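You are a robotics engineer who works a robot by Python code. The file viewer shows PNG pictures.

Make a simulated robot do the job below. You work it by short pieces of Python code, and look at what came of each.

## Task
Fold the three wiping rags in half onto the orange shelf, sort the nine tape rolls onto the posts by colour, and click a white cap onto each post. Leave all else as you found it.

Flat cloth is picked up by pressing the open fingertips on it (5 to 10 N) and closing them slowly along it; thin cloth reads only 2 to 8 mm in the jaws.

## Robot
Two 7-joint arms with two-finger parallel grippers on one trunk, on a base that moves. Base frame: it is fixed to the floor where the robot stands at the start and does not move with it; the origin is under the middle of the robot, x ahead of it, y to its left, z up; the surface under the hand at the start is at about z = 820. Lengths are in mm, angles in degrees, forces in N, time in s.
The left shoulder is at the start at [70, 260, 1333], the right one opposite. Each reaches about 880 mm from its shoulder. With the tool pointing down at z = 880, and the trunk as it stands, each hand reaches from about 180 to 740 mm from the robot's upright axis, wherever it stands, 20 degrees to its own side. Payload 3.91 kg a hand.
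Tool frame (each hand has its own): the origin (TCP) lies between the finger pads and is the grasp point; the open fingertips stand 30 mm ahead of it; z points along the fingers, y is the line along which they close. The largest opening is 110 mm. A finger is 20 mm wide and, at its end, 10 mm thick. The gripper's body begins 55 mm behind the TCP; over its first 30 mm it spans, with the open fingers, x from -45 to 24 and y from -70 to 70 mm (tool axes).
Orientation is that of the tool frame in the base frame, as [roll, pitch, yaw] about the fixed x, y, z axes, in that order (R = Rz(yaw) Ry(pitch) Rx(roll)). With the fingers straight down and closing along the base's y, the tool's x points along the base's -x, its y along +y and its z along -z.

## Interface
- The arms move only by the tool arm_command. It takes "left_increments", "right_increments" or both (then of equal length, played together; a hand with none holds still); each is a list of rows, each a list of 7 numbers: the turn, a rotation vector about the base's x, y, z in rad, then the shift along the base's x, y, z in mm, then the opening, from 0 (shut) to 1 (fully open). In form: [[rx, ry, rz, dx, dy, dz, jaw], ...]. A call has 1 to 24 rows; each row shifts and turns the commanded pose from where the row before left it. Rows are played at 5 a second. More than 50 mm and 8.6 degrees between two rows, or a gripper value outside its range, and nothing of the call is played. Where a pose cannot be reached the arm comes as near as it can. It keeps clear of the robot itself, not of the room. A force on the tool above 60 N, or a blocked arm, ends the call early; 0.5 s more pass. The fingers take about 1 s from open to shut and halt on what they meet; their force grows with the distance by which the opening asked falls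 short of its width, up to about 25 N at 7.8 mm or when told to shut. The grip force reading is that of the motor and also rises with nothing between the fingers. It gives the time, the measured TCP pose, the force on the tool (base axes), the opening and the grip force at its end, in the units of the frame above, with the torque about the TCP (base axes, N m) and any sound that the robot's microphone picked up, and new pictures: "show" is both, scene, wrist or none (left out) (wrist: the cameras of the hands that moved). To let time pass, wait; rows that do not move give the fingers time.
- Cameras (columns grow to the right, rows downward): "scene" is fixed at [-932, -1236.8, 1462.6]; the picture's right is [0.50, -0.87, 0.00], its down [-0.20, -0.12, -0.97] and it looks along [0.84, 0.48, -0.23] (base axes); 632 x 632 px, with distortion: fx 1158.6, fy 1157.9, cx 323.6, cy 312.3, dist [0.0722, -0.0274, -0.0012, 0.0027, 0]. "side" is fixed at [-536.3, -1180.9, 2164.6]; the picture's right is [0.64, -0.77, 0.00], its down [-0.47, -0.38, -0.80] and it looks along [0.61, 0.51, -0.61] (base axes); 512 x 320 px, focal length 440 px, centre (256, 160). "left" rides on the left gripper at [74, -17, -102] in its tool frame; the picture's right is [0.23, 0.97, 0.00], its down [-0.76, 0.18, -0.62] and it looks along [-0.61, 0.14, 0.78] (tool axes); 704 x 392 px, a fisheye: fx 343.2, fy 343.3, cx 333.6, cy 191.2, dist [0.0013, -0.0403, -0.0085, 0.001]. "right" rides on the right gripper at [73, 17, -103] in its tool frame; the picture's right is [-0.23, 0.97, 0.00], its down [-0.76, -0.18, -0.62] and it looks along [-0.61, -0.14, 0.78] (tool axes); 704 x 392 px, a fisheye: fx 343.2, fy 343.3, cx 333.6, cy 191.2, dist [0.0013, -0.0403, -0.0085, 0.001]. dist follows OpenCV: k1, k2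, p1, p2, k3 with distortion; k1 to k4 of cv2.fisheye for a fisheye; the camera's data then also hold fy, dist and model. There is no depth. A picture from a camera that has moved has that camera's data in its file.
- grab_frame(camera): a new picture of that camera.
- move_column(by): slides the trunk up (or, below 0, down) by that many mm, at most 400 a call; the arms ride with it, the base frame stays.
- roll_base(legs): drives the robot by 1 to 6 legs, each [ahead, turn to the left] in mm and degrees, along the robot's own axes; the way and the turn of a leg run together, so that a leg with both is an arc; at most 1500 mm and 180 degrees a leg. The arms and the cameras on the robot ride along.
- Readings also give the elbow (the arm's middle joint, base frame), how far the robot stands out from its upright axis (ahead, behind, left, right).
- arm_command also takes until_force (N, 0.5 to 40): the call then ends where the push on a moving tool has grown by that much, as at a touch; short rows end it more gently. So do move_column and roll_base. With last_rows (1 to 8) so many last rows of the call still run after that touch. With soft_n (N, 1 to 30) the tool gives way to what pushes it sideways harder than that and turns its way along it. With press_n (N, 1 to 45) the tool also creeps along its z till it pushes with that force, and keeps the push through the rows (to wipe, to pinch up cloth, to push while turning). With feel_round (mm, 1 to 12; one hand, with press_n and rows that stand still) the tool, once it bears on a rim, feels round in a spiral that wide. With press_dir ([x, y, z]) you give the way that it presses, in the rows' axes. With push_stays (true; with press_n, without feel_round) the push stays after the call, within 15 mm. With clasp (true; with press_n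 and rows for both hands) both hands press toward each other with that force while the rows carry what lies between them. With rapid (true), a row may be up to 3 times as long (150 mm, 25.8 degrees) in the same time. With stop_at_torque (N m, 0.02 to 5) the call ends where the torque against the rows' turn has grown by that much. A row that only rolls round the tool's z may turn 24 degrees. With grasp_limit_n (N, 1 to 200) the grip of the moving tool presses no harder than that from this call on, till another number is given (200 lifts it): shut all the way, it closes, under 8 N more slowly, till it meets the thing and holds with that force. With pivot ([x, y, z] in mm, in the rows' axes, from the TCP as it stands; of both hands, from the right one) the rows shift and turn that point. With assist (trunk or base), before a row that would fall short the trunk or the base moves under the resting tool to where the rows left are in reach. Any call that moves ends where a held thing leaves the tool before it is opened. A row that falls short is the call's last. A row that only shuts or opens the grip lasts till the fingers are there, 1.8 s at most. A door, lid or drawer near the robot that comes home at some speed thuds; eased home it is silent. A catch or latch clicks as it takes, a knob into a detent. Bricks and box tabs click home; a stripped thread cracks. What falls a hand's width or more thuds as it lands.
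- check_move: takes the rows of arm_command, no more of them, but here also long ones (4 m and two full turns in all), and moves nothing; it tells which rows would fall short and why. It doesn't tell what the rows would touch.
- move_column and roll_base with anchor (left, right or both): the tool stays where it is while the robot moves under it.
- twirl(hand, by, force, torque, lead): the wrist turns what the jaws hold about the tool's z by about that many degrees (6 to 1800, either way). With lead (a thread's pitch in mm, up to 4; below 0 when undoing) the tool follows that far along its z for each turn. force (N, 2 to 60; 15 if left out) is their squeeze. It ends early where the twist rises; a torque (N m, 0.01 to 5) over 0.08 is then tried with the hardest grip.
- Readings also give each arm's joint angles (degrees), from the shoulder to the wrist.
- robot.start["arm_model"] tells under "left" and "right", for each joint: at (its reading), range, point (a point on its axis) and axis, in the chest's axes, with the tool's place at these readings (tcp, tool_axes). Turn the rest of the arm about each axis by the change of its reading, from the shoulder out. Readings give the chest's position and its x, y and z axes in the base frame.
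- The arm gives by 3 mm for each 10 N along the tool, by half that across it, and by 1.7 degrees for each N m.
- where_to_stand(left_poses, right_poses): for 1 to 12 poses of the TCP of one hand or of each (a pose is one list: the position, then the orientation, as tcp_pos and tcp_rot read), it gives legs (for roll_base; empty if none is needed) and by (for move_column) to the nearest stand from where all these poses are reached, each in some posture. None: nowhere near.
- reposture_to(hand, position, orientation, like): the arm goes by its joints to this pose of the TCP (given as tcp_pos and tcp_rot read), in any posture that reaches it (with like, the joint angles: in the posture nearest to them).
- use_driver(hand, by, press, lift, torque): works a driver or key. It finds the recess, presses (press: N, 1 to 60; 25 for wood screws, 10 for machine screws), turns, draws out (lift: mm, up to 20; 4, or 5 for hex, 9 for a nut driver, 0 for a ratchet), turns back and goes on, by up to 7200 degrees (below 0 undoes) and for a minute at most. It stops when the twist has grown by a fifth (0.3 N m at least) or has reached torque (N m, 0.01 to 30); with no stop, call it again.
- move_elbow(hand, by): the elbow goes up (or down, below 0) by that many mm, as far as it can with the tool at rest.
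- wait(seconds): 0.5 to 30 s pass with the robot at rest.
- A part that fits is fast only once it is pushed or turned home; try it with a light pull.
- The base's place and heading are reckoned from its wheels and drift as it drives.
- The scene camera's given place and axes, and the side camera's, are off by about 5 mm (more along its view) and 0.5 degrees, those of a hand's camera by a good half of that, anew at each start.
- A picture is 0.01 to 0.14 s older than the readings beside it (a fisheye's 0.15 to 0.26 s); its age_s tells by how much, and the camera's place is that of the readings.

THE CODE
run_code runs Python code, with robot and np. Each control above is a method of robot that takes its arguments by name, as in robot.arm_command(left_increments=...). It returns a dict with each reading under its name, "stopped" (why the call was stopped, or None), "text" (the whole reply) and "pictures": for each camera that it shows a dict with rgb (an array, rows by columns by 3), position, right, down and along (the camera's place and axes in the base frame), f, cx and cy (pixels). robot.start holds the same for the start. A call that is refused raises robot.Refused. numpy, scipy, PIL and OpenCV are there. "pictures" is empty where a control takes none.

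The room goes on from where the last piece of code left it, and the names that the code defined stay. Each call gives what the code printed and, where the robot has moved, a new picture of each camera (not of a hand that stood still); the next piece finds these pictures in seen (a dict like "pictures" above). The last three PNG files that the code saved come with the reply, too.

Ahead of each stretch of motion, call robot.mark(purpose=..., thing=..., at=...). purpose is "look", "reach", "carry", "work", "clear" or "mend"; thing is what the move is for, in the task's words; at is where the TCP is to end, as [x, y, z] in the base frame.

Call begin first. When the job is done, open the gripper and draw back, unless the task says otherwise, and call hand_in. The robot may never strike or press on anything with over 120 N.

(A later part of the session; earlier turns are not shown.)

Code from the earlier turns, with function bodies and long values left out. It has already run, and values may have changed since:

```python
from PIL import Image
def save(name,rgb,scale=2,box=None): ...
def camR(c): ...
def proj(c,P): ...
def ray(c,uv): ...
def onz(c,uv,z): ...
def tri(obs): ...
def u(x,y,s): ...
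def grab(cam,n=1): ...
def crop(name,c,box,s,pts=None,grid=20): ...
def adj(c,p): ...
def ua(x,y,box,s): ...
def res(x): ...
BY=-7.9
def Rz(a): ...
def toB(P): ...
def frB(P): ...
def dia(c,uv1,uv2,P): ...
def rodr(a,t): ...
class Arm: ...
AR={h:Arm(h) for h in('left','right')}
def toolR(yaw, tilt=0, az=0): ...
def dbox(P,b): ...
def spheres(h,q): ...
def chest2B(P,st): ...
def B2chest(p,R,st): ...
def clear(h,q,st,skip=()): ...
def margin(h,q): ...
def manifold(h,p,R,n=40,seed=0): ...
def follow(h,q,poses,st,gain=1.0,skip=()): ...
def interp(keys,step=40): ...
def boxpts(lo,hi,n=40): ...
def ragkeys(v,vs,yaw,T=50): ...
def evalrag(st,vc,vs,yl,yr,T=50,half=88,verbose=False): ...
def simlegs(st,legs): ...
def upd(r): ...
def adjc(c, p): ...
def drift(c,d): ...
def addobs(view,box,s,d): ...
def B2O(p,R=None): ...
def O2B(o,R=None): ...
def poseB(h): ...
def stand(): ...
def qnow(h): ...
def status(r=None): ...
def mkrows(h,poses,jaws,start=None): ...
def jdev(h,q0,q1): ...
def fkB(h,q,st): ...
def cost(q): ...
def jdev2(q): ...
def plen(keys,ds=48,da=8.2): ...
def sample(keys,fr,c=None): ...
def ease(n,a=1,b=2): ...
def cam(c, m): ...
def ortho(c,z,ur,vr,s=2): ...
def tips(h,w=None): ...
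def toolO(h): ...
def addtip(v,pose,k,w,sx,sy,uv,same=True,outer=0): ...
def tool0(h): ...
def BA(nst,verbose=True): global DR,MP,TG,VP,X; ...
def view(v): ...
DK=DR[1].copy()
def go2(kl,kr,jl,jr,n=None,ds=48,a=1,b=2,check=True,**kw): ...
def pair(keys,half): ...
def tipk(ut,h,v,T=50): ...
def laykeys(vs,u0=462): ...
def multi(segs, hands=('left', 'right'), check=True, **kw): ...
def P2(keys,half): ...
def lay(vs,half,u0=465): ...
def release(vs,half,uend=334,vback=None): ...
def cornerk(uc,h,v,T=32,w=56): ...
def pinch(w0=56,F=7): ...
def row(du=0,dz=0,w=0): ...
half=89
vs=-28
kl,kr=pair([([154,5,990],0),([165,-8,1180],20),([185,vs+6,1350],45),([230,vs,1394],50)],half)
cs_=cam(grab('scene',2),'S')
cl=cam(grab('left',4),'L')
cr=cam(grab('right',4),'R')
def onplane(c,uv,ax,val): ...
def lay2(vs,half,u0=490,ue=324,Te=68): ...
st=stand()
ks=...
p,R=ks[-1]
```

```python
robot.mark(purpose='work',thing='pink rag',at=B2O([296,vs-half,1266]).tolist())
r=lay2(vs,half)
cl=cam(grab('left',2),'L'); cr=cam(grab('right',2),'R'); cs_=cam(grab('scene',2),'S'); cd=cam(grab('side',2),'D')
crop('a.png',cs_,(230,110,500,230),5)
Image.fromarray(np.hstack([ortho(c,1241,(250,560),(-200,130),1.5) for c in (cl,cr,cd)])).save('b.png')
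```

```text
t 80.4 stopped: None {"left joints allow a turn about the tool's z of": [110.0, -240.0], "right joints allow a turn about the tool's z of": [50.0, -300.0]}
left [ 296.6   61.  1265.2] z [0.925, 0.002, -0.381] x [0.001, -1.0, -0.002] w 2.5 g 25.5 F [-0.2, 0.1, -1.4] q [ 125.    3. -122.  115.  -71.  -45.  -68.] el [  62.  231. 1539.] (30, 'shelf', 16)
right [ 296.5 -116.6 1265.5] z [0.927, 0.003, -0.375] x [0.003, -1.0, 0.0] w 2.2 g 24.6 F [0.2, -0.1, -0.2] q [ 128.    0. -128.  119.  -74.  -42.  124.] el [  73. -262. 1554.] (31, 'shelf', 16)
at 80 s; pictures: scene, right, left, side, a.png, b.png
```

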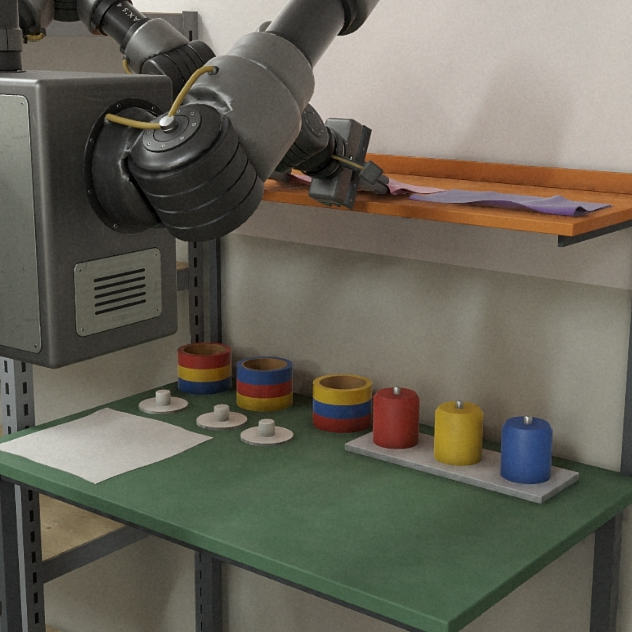

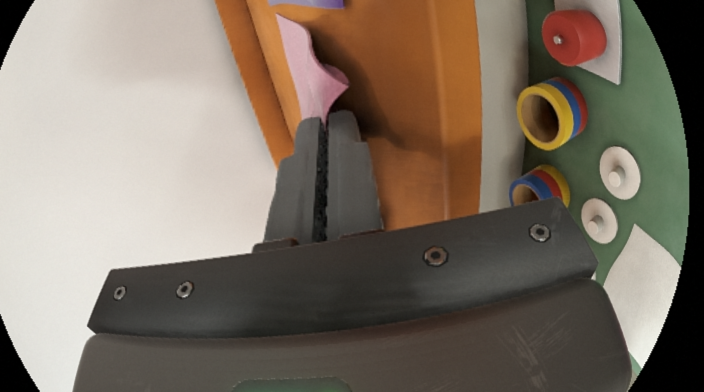

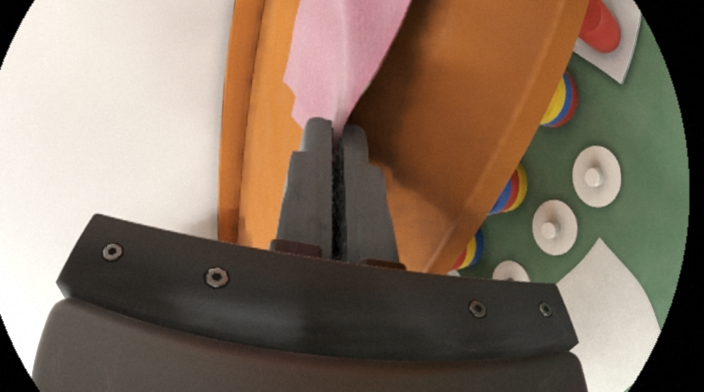

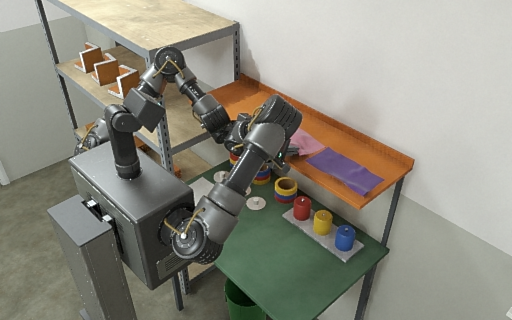

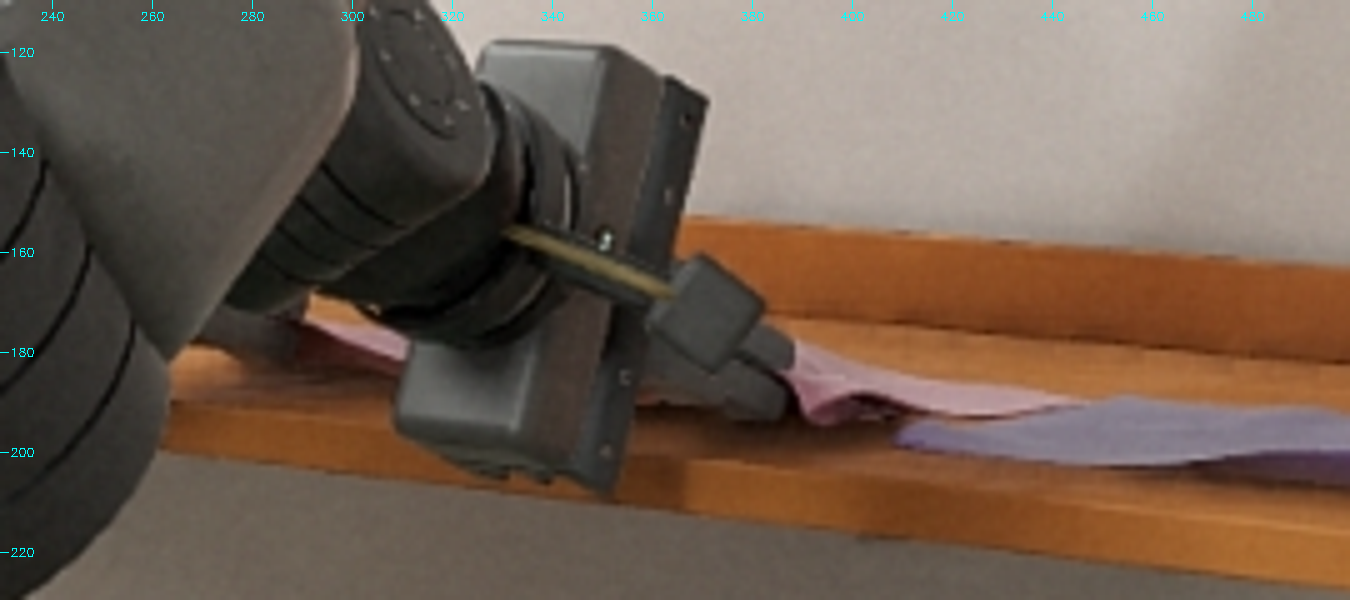

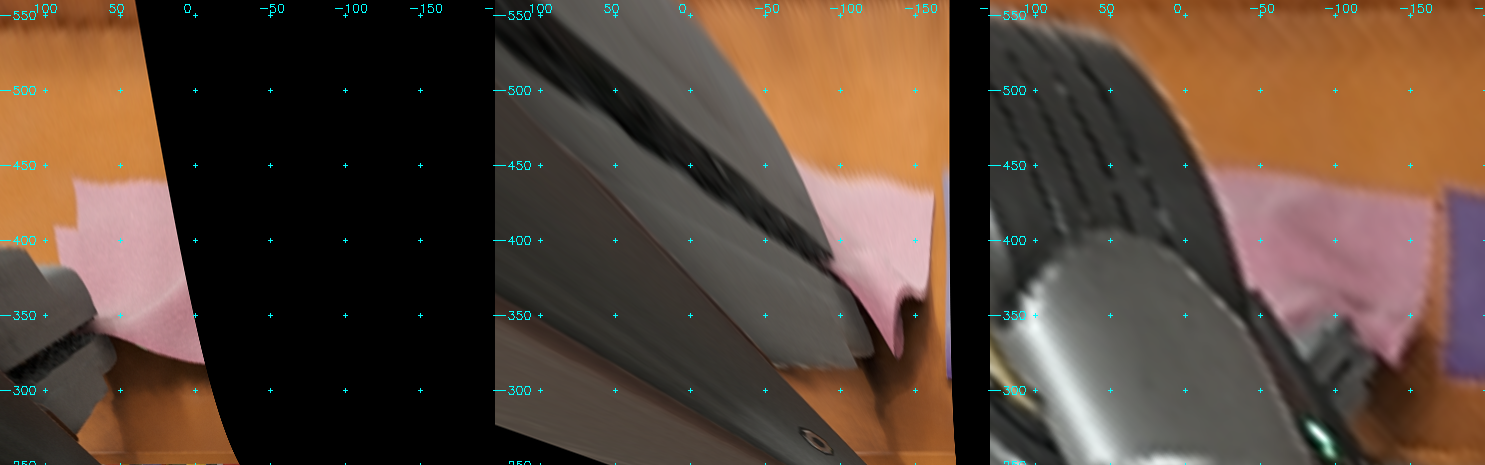

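```python
robot.mark(purpose='clear',thing='pink rag',at=B2O([280,vs-half,1320]).tolist())
r=multi([(P2([tipk(325,24,vs,68)],half),20,3,0,2),
       (P2([tipk(292,32,vs,64),tipk(285,55,vs,50),tipk(310,62,vs,36)],half),20,8,2,2)])
cl=cam(grab('left',3),'L'); cr=cam(grab('right',3),'R'); cs_=cam(grab('scene',3),'S'); cd=cam(grab('side',2),'D')
crop('a.png',cs_,(230,130,480,220),6)
Image.fromarray(np.hstack([ortho(c,1241,(250,500),(-200,130),2) for c in (cl,cr)])).save('b.png')
crop('c.png',cr,(150,0,400,200),5)
```

```text
t 83.1 stopped: None {"left joints allow a turn about the tool's z of": [80.0, -270.0], "right joints allow a turn about the tool's z of": [80.0, -270.0]}
left [ 291.6   61.5 1324.2] z [0.592, -0.007, -0.806] x [-0.004, -1.0, 0.005] w 20.4 g 0.1 F [0.0, 0.2, -0.7] q [ 132.   10. -114.   97.  -65.    4.  -95.] el [  27.  268. 1580.] (107, 'shelf', 16)
right [ 291.5 -116.4 1323.9] z [0.592, -0.001, -0.806] x [-0.002, -1.0, 0.0] w 20.2 g 0.1 F [-0.2, -0.4, -0.1] q [ 135.   10. -117.  100.  -65.    4.   91.] el [  43. -326. 1592.] (107, 'shelf', 16)
at 83 s; pictures: scene, right, left, side, a.png, b.png, c.png
```

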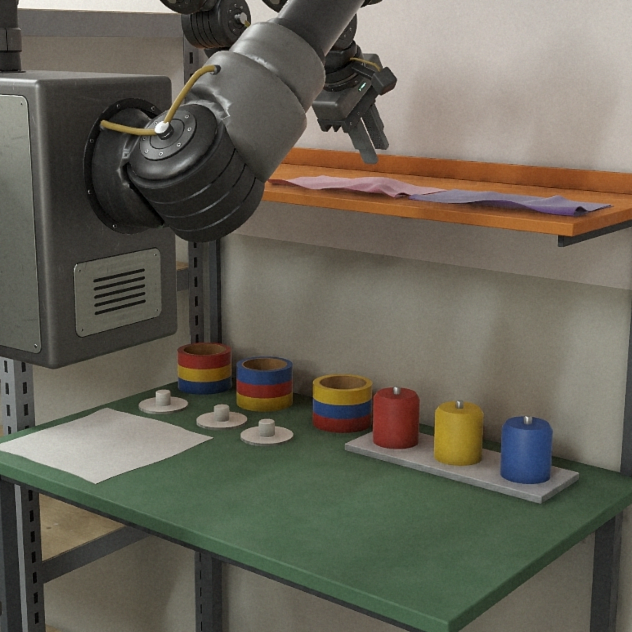

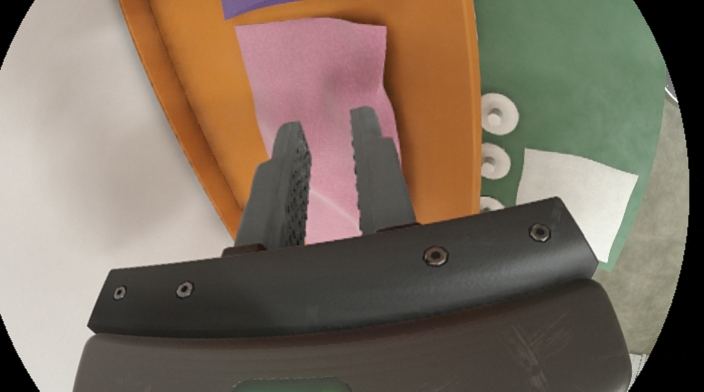

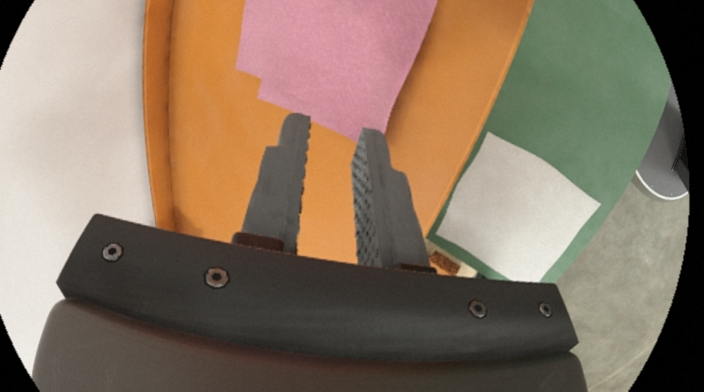

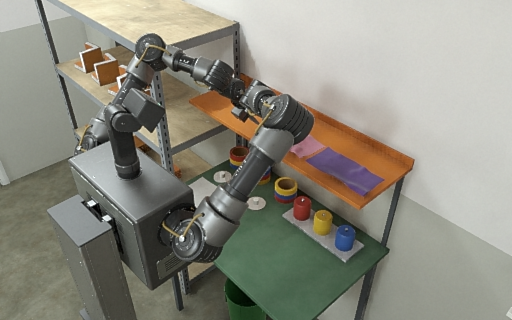

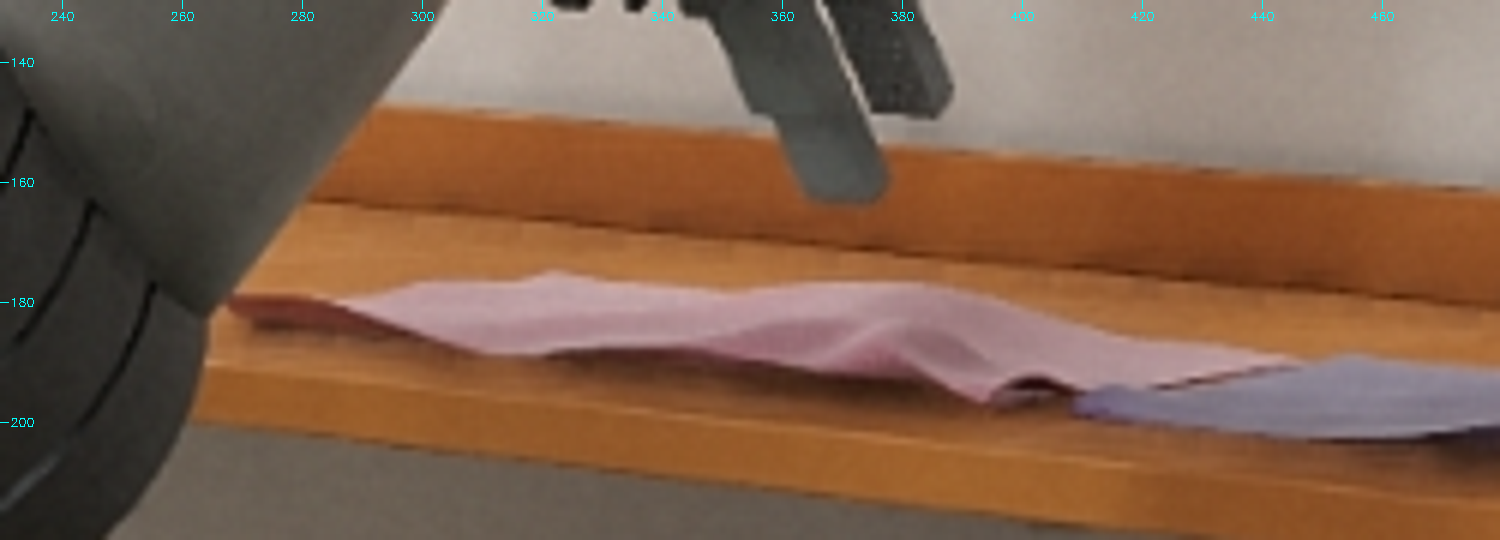

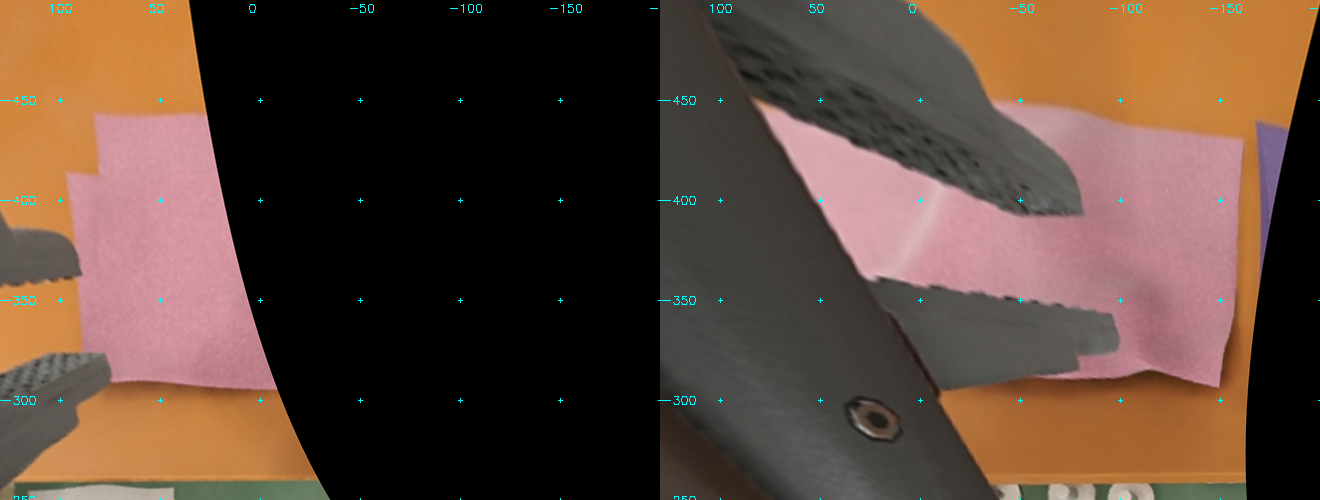

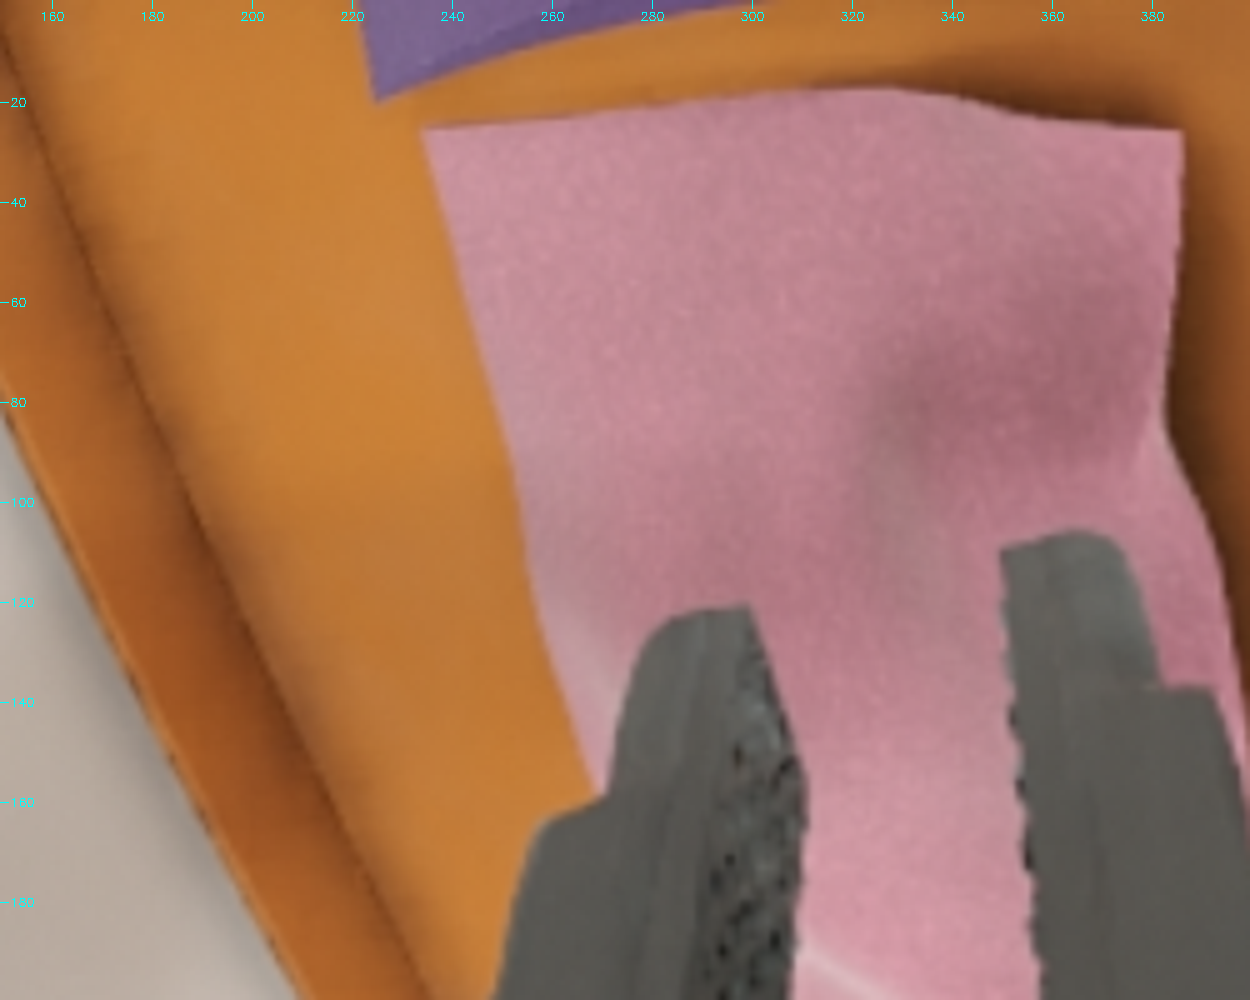

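```python
robot.mark(purpose='mend',thing='pink rag',at=B2O(cornerk(325,2,70,36,20)[0]).tolist())
r=multi([(dict(left=[cornerk(345,35,56,36,20),cornerk(355,4,56,36,20)]),20,5,1,2)],hands=('left',))
Q=Rz(BY-DK[2]); d=Q@np.array([-28,15,0.])/6
rows=[[0,0,0,0,0,0,20/110]]*3+[[0,0,0,*map(float,d),20/110]]*6
status(robot.arm_command(left_increments=rows,press_n=4,press_dir=[0,0,-1]))
cl=cam(grab('left',3),'L'); cr=cam(grab('right',3),'R'); cs_=cam(grab('scene',3),'S')
crop('a.png',cs_,(230,130,480,220),6)
Image.fromarray(np.hstack([ortho(c,1241,(250,500),(-200,130),2) for c in (cl,cr)])).save('b.png')
```

```text
t 84.5 stopped: None {"left joints allow a turn about the tool's z of": [80.0, -280.0]}
left [ 354.3   55.5 1277.7] z [0.588, 0.004, -0.809] x [0.005, -1.0, -0.002] w 20.4 g 0.1 F [-0.4, 0.3, 0.9] q [ 124.    5. -118.   83.  -60.    2. -103.] el [  62.  242. 1537.] (49, 'shelf', 16)
right [ 292.  -116.7 1323.8] z [0.591, -0.001, -0.807] x [-0.002, -1.0, 0.0] w 20.2 g 0.1 F [-0.1, -0.5, 0.4] q [ 135.   10. -117.  100.  -65.    4.   91.] el [  43. -326. 1592.] (107, 'shelf', 16)
t 86.7 stopped: None {"left joints allow a turn about the tool's z of": [80.0, -280.0]}
left [ 325.7   69.4 1277.4] z [0.592, 0.001, -0.806] x [0.005, -1.0, 0.002] w 19.9 g 0.1 F [1.0, -0.8, 3.8] q [ 126.    9. -117.   92.  -62.   -1.  -99.] el [  53.  266. 1546.] (51, 'shelf', 16)
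right [ 291.5 -117.  1323.9] z [0.592, -0.001, -0.806] x [-0.002, -1.0, 0.0] w 20.2 g 0.0 F [0.1, -0.3, 0.0] q [ 135.   10. -117.  100.  -65.    4.   91.] el [  43. -326. 1592.] (107, 'shelf', 16)
at 87 s; pictures: scene, left, side, a.png, b.png
```

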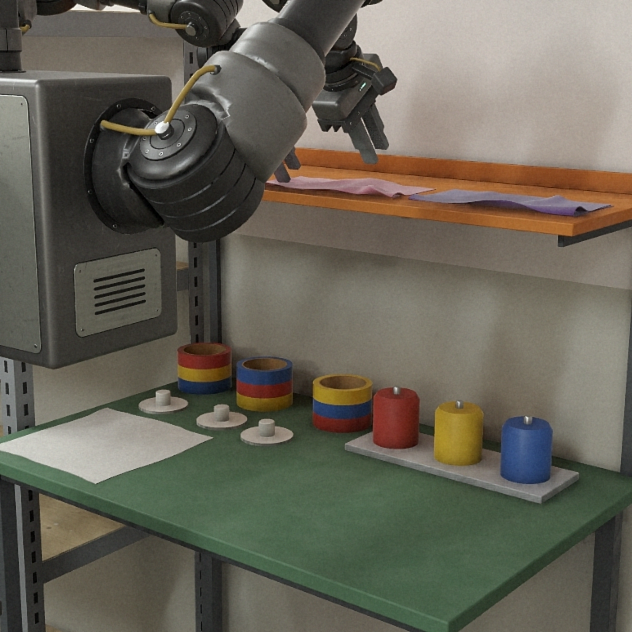

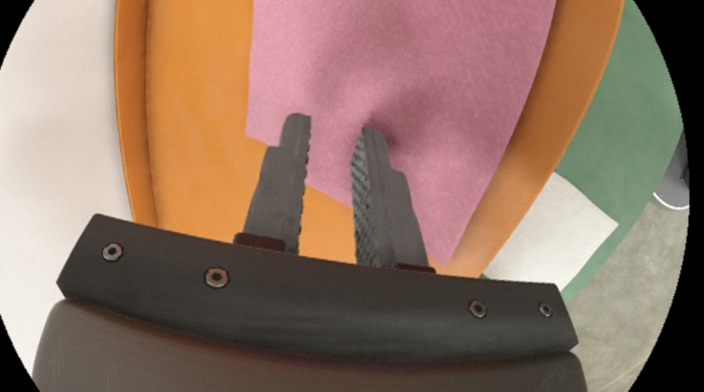

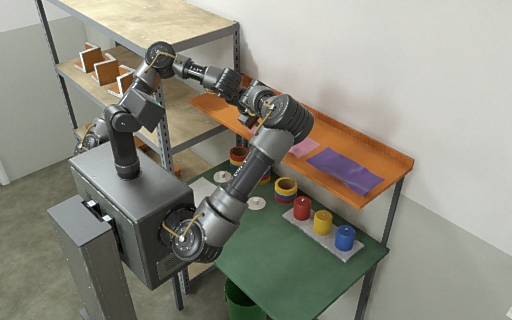

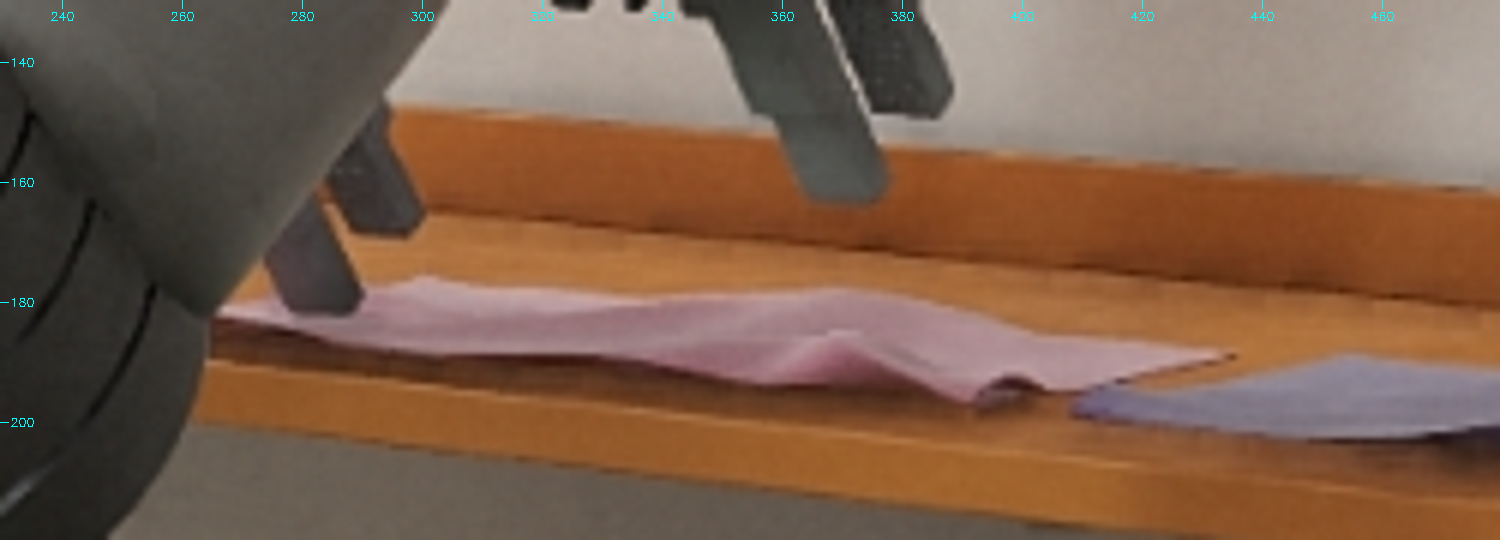

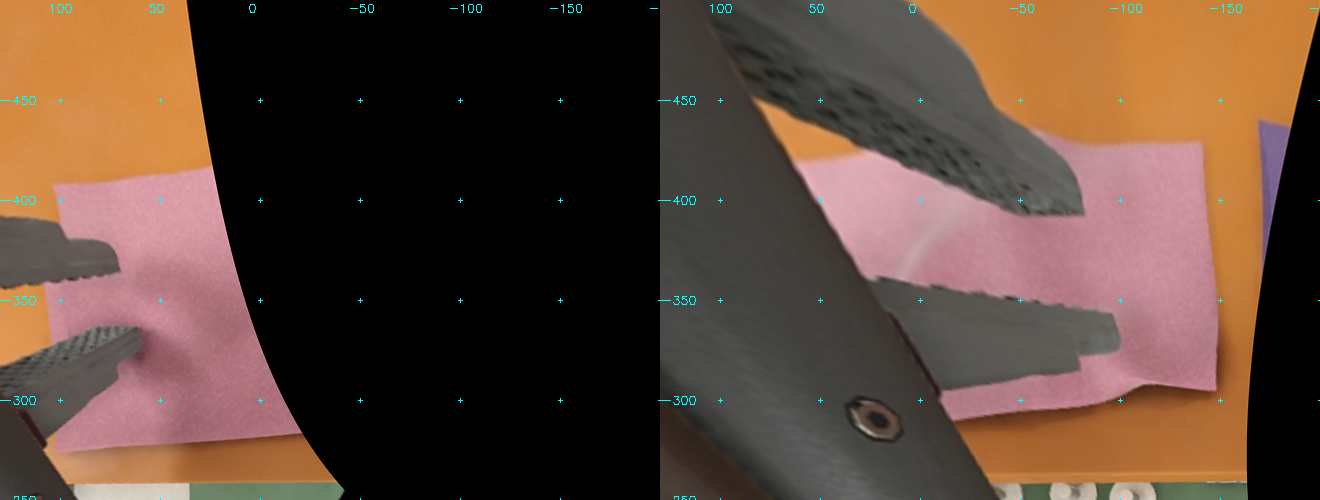

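```python
robot.mark(purpose='clear',thing='pink rag',at=B2O([130,70,1300]).tolist())
r=multi([(dict(left=[cornerk(326,25,70,36,20),cornerk(285,50,70,36,20),([120,70,1305],toolR(-90,32))],right=[([120,-108,1305],toolR(-90,32))]),([0,0.3,1],[20,20,56]),8,2,2)])
cl=cam(grab('left',4),'L'); cr=cam(grab('right',4),'R'); cs_=cam(grab('scene',3),'S'); cd=cam(grab('side',3),'D')
Image.fromarray(np.hstack([ortho(c,1241,(250,500),(-200,130),2) for c in (cr,cd)])).save('b.png')
crop('a.png',cs_,(230,130,480,220),6)
st=stand()
for hd in (22,26,30,34):
    s2=(st[0],st[1],hd,st[3]); print(hd,[min(clear(h,qnow(h),s) for s in simlegs(st,[[0,hd-st[2]]])) for h in AR])
    for h,v,vs_ in(('left',384,330),('right',208,154)):
        p0=fkB(h,qnow(h),s2)
        keys=[p0,([140,v-40,1180],toolR(-80,20)),([153,v,945],toolR(-89)),([153,v,851],toolR(-89))]+ragkeys(v,vs_,-90,50)[1:4]+P2([tipk(465,119,vs_),tipk(334,14,vs_,60)],0)['left']
        lg=follow(h,qnow(h),interp(keys),s2)
        print('  ',h,all(l[1] for l in lg),round(min(margin(h,l[0]).min() for l in lg)),sorted(set(l[2] for l in lg))[:4])
```

```text
t 88.8 stopped: None {"left joints allow a turn about the tool's z of": [100.0, -230.0], "right joints allow a turn about the tool's z of": [50.0, -290.0]}
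left [ 119.5   71.2 1303.5] z [0.525, 0.004, -0.851] x [0.001, -1.0, -0.003] w 55.4 g 0.1 F [0.1, 0.1, -0.6] q [ 141.   13. -103.  132.  -70.    7.  -64.] el [ -18.  288. 1621.] (134, 'chest')
right [ 120.3 -108.  1304.6] z [0.53, -0.004, -0.848] x [-0.002, -1.0, 0.003] w 56.3 g 0.0 F [0.3, -0.4, 0.2] q [ 144.    9. -106.  132.  -68.   10.  123.] el [  -7. -318. 1638.] (125, 'chest')
22 [(134, 'chest'), (125, 'chest')]
   left True 12 [(18, 'rackpost', 8), (20, 'rackpost', 8), (21, 'rackpost', 8), (22, 'rackpost', 8)]
   right True 3 [(26, 'shelf', 16), (27, 'shelf', 16), (36, 'shelf', 14), (40, 'shelf', 14)]
26 [(134, 'chest'), (125, 'chest')]
   left False 2 [(22, 'rackpost', 11), (26, 'shelf', 16), (27, 'rackpost', 11), (27, 'shelf', 16)]
   right True 3 [(26, 'shelf', 16), (27, 'shelf', 16), (36, 'shelf', 14), (40, 'shelf', 14)]
30 [(134, 'chest'), (125, 'chest')]
   left False 2 [(22, 'rackpost', 11), (26, 'shelf', 16), (27, 'rackpost', 11), (27, 'shelf', 16)]
   right True 3 [(24, 'shelf', 5), (26, 'shelf', 5), (26, 'shelf', 16), (27, 'shelf', 16)]
34 [(134, 'chest'), (125, 'chest')]
   left False 2 [(22, 'rackpost', 11), (23, 'rackpost', 11), (26, 'shelf', 16), (27, 'rackpost', 11)]
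   right True 3 [(6, 'shelf', 5), (7, 'shelf', 5), (11, 'shelf', 5), (16, 'shelf', 5)]
at 89 s; pictures: scene, right, left, side, b.png, a.png
```

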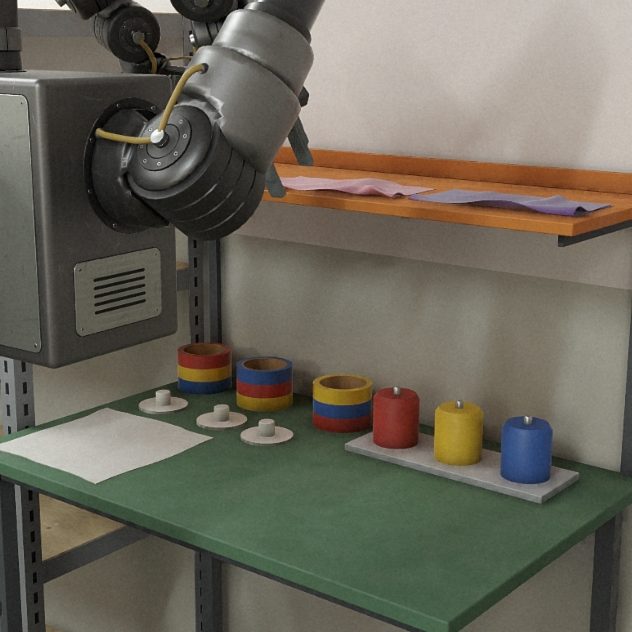

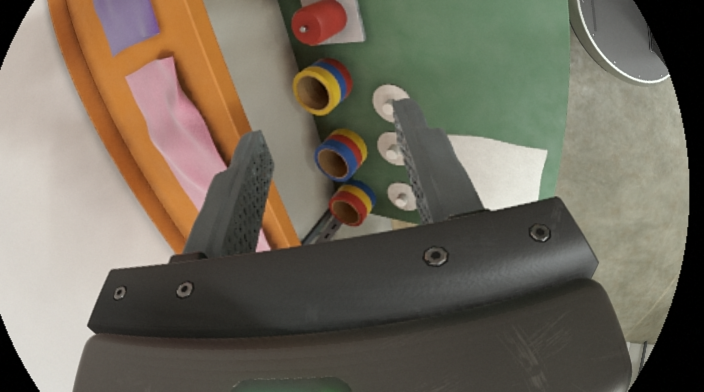

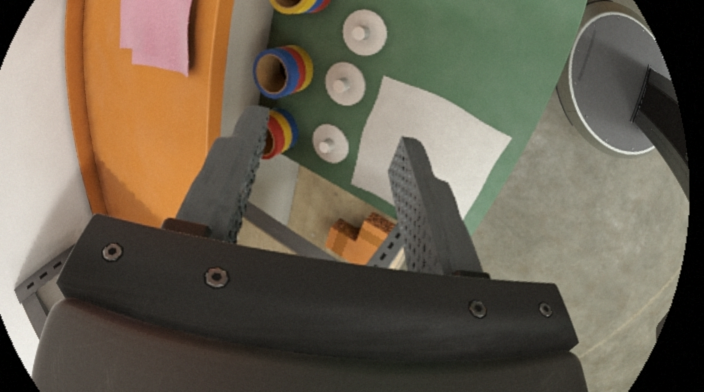

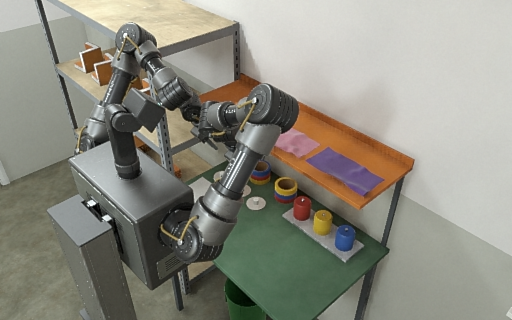

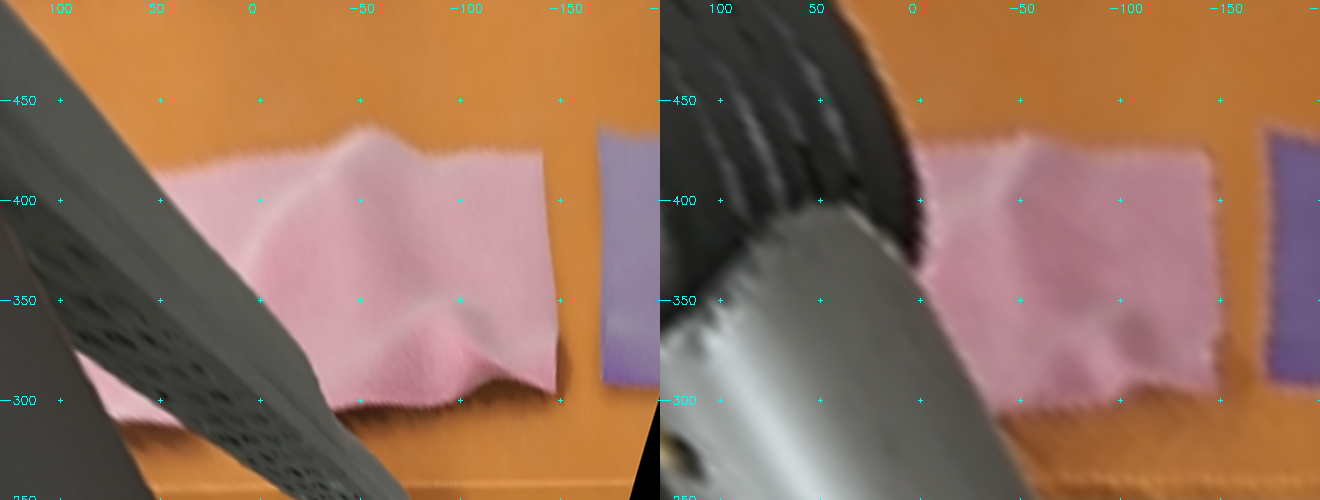

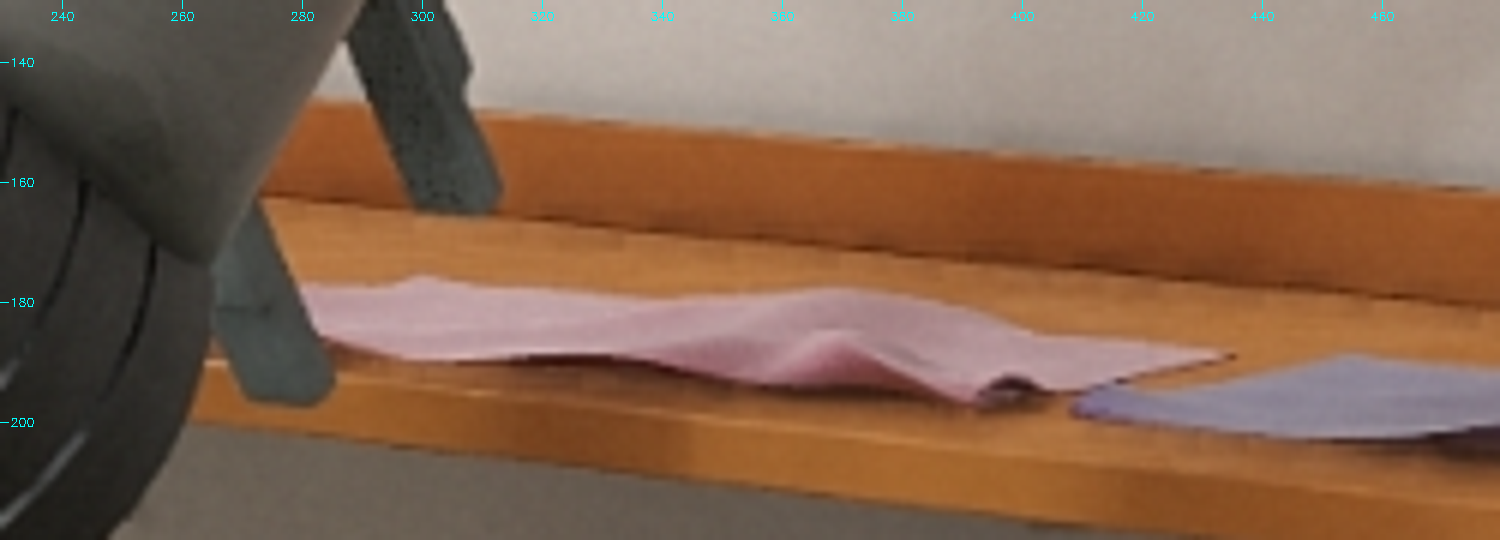

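```python
Image.fromarray(ortho(cl,1240,(250,500),(0,160),4)).save('b.png')
crop('a.png',cl,(100,0,220,90),10); crop('c.png',cr,(110,30,250,210),6)
```

```text
at 89 s; pictures: b.png, a.png, c.png
```

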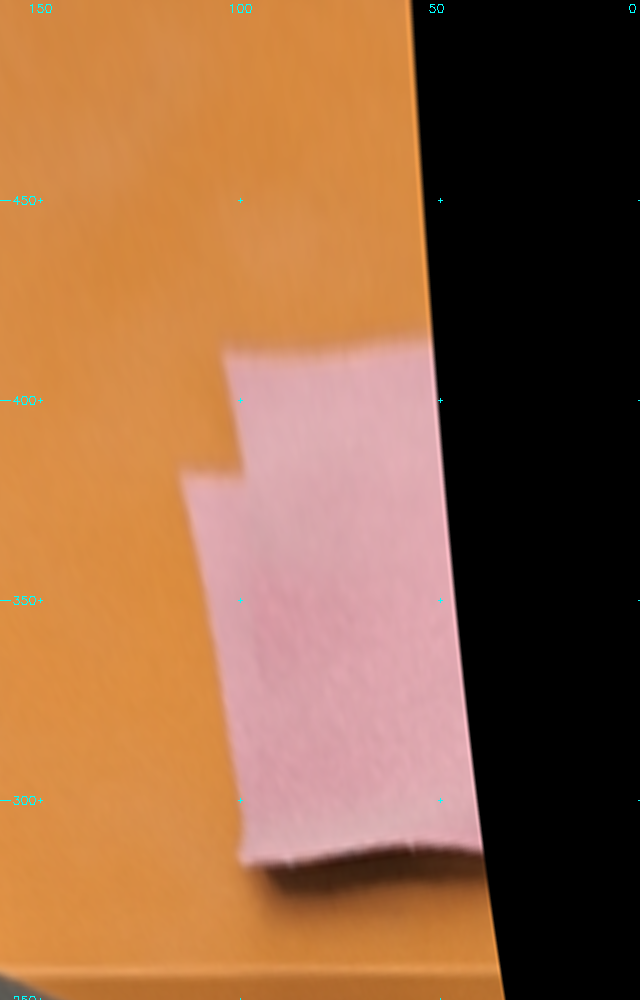

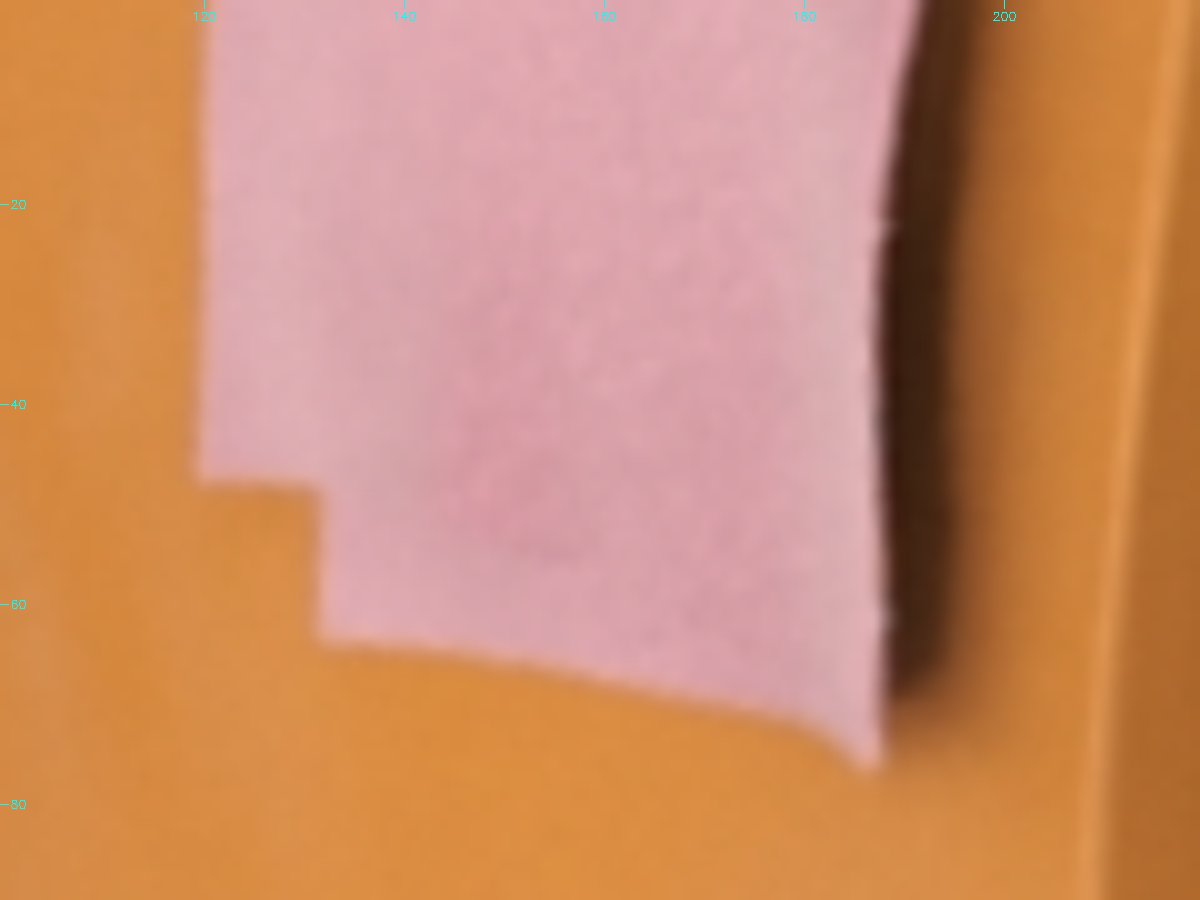

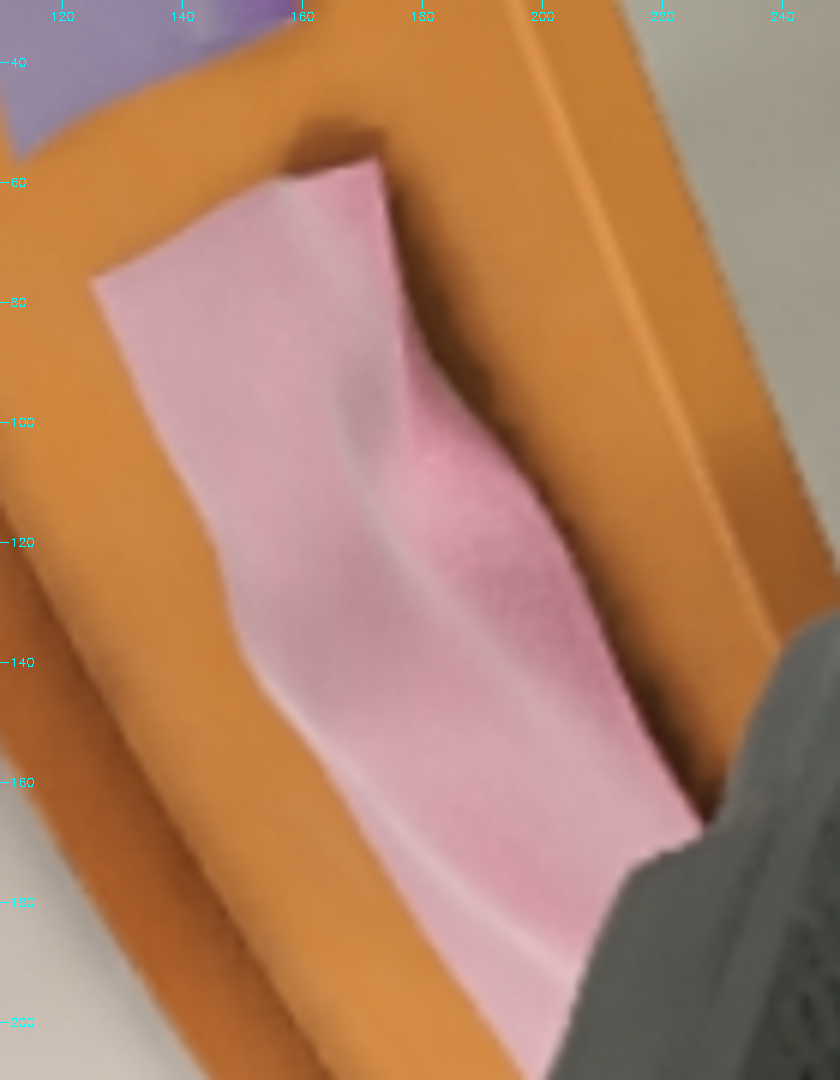

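```python
def edgek(uc,v,h,T=30,yaw=4):
    R=toolR(yaw,T,yaw); return (np.array([uc,v,1237.5+h])-R@[-10,0,30],R)
robot.mark(purpose='mend',thing='pink rag',at=B2O(edgek(406,6,2)[0]).tolist())
r=multi([(dict(left=[([270,45,1335],toolR(-30,31,2)),edgek(406,6,32)]),([0,1],[56,44]),15,2,3)],hands=('left',))
cl=cam(grab('left',4),'L')
Image.fromarray(ortho(cl,1240,(250,500),(-180,140),3)).save('b.png'); crop('a.png',cl,(80,0,620,260),2.6)
```

```text
t 92.5 stopped: None {"left joints allow a turn about the tool's z of": [170.0, -220.0]}
left [ 399.7    5.7 1300.1] z [0.5, 0.034, -0.865] x [0.863, 0.055, 0.502] w 43.4 g 0.0 F [-0.1, 0.1, -0.4] q [ 119.  -11. -118.   45.  -69.   18.  -29.] el [  73.  135. 1500.] (95, 'chest')
right [ 120.5 -108.1 1304.5] z [0.528, -0.004, -0.849] x [-0.002, -1.0, 0.003] w 56.3 g 0.0 F [0.2, -0.1, 0.2] q [ 144.    9. -106.  132.  -68.   10.  123.] el [  -6. -318. 1638.] (126, 'chest')
at 93 s; pictures: scene, left, side, b.png, a.png
```

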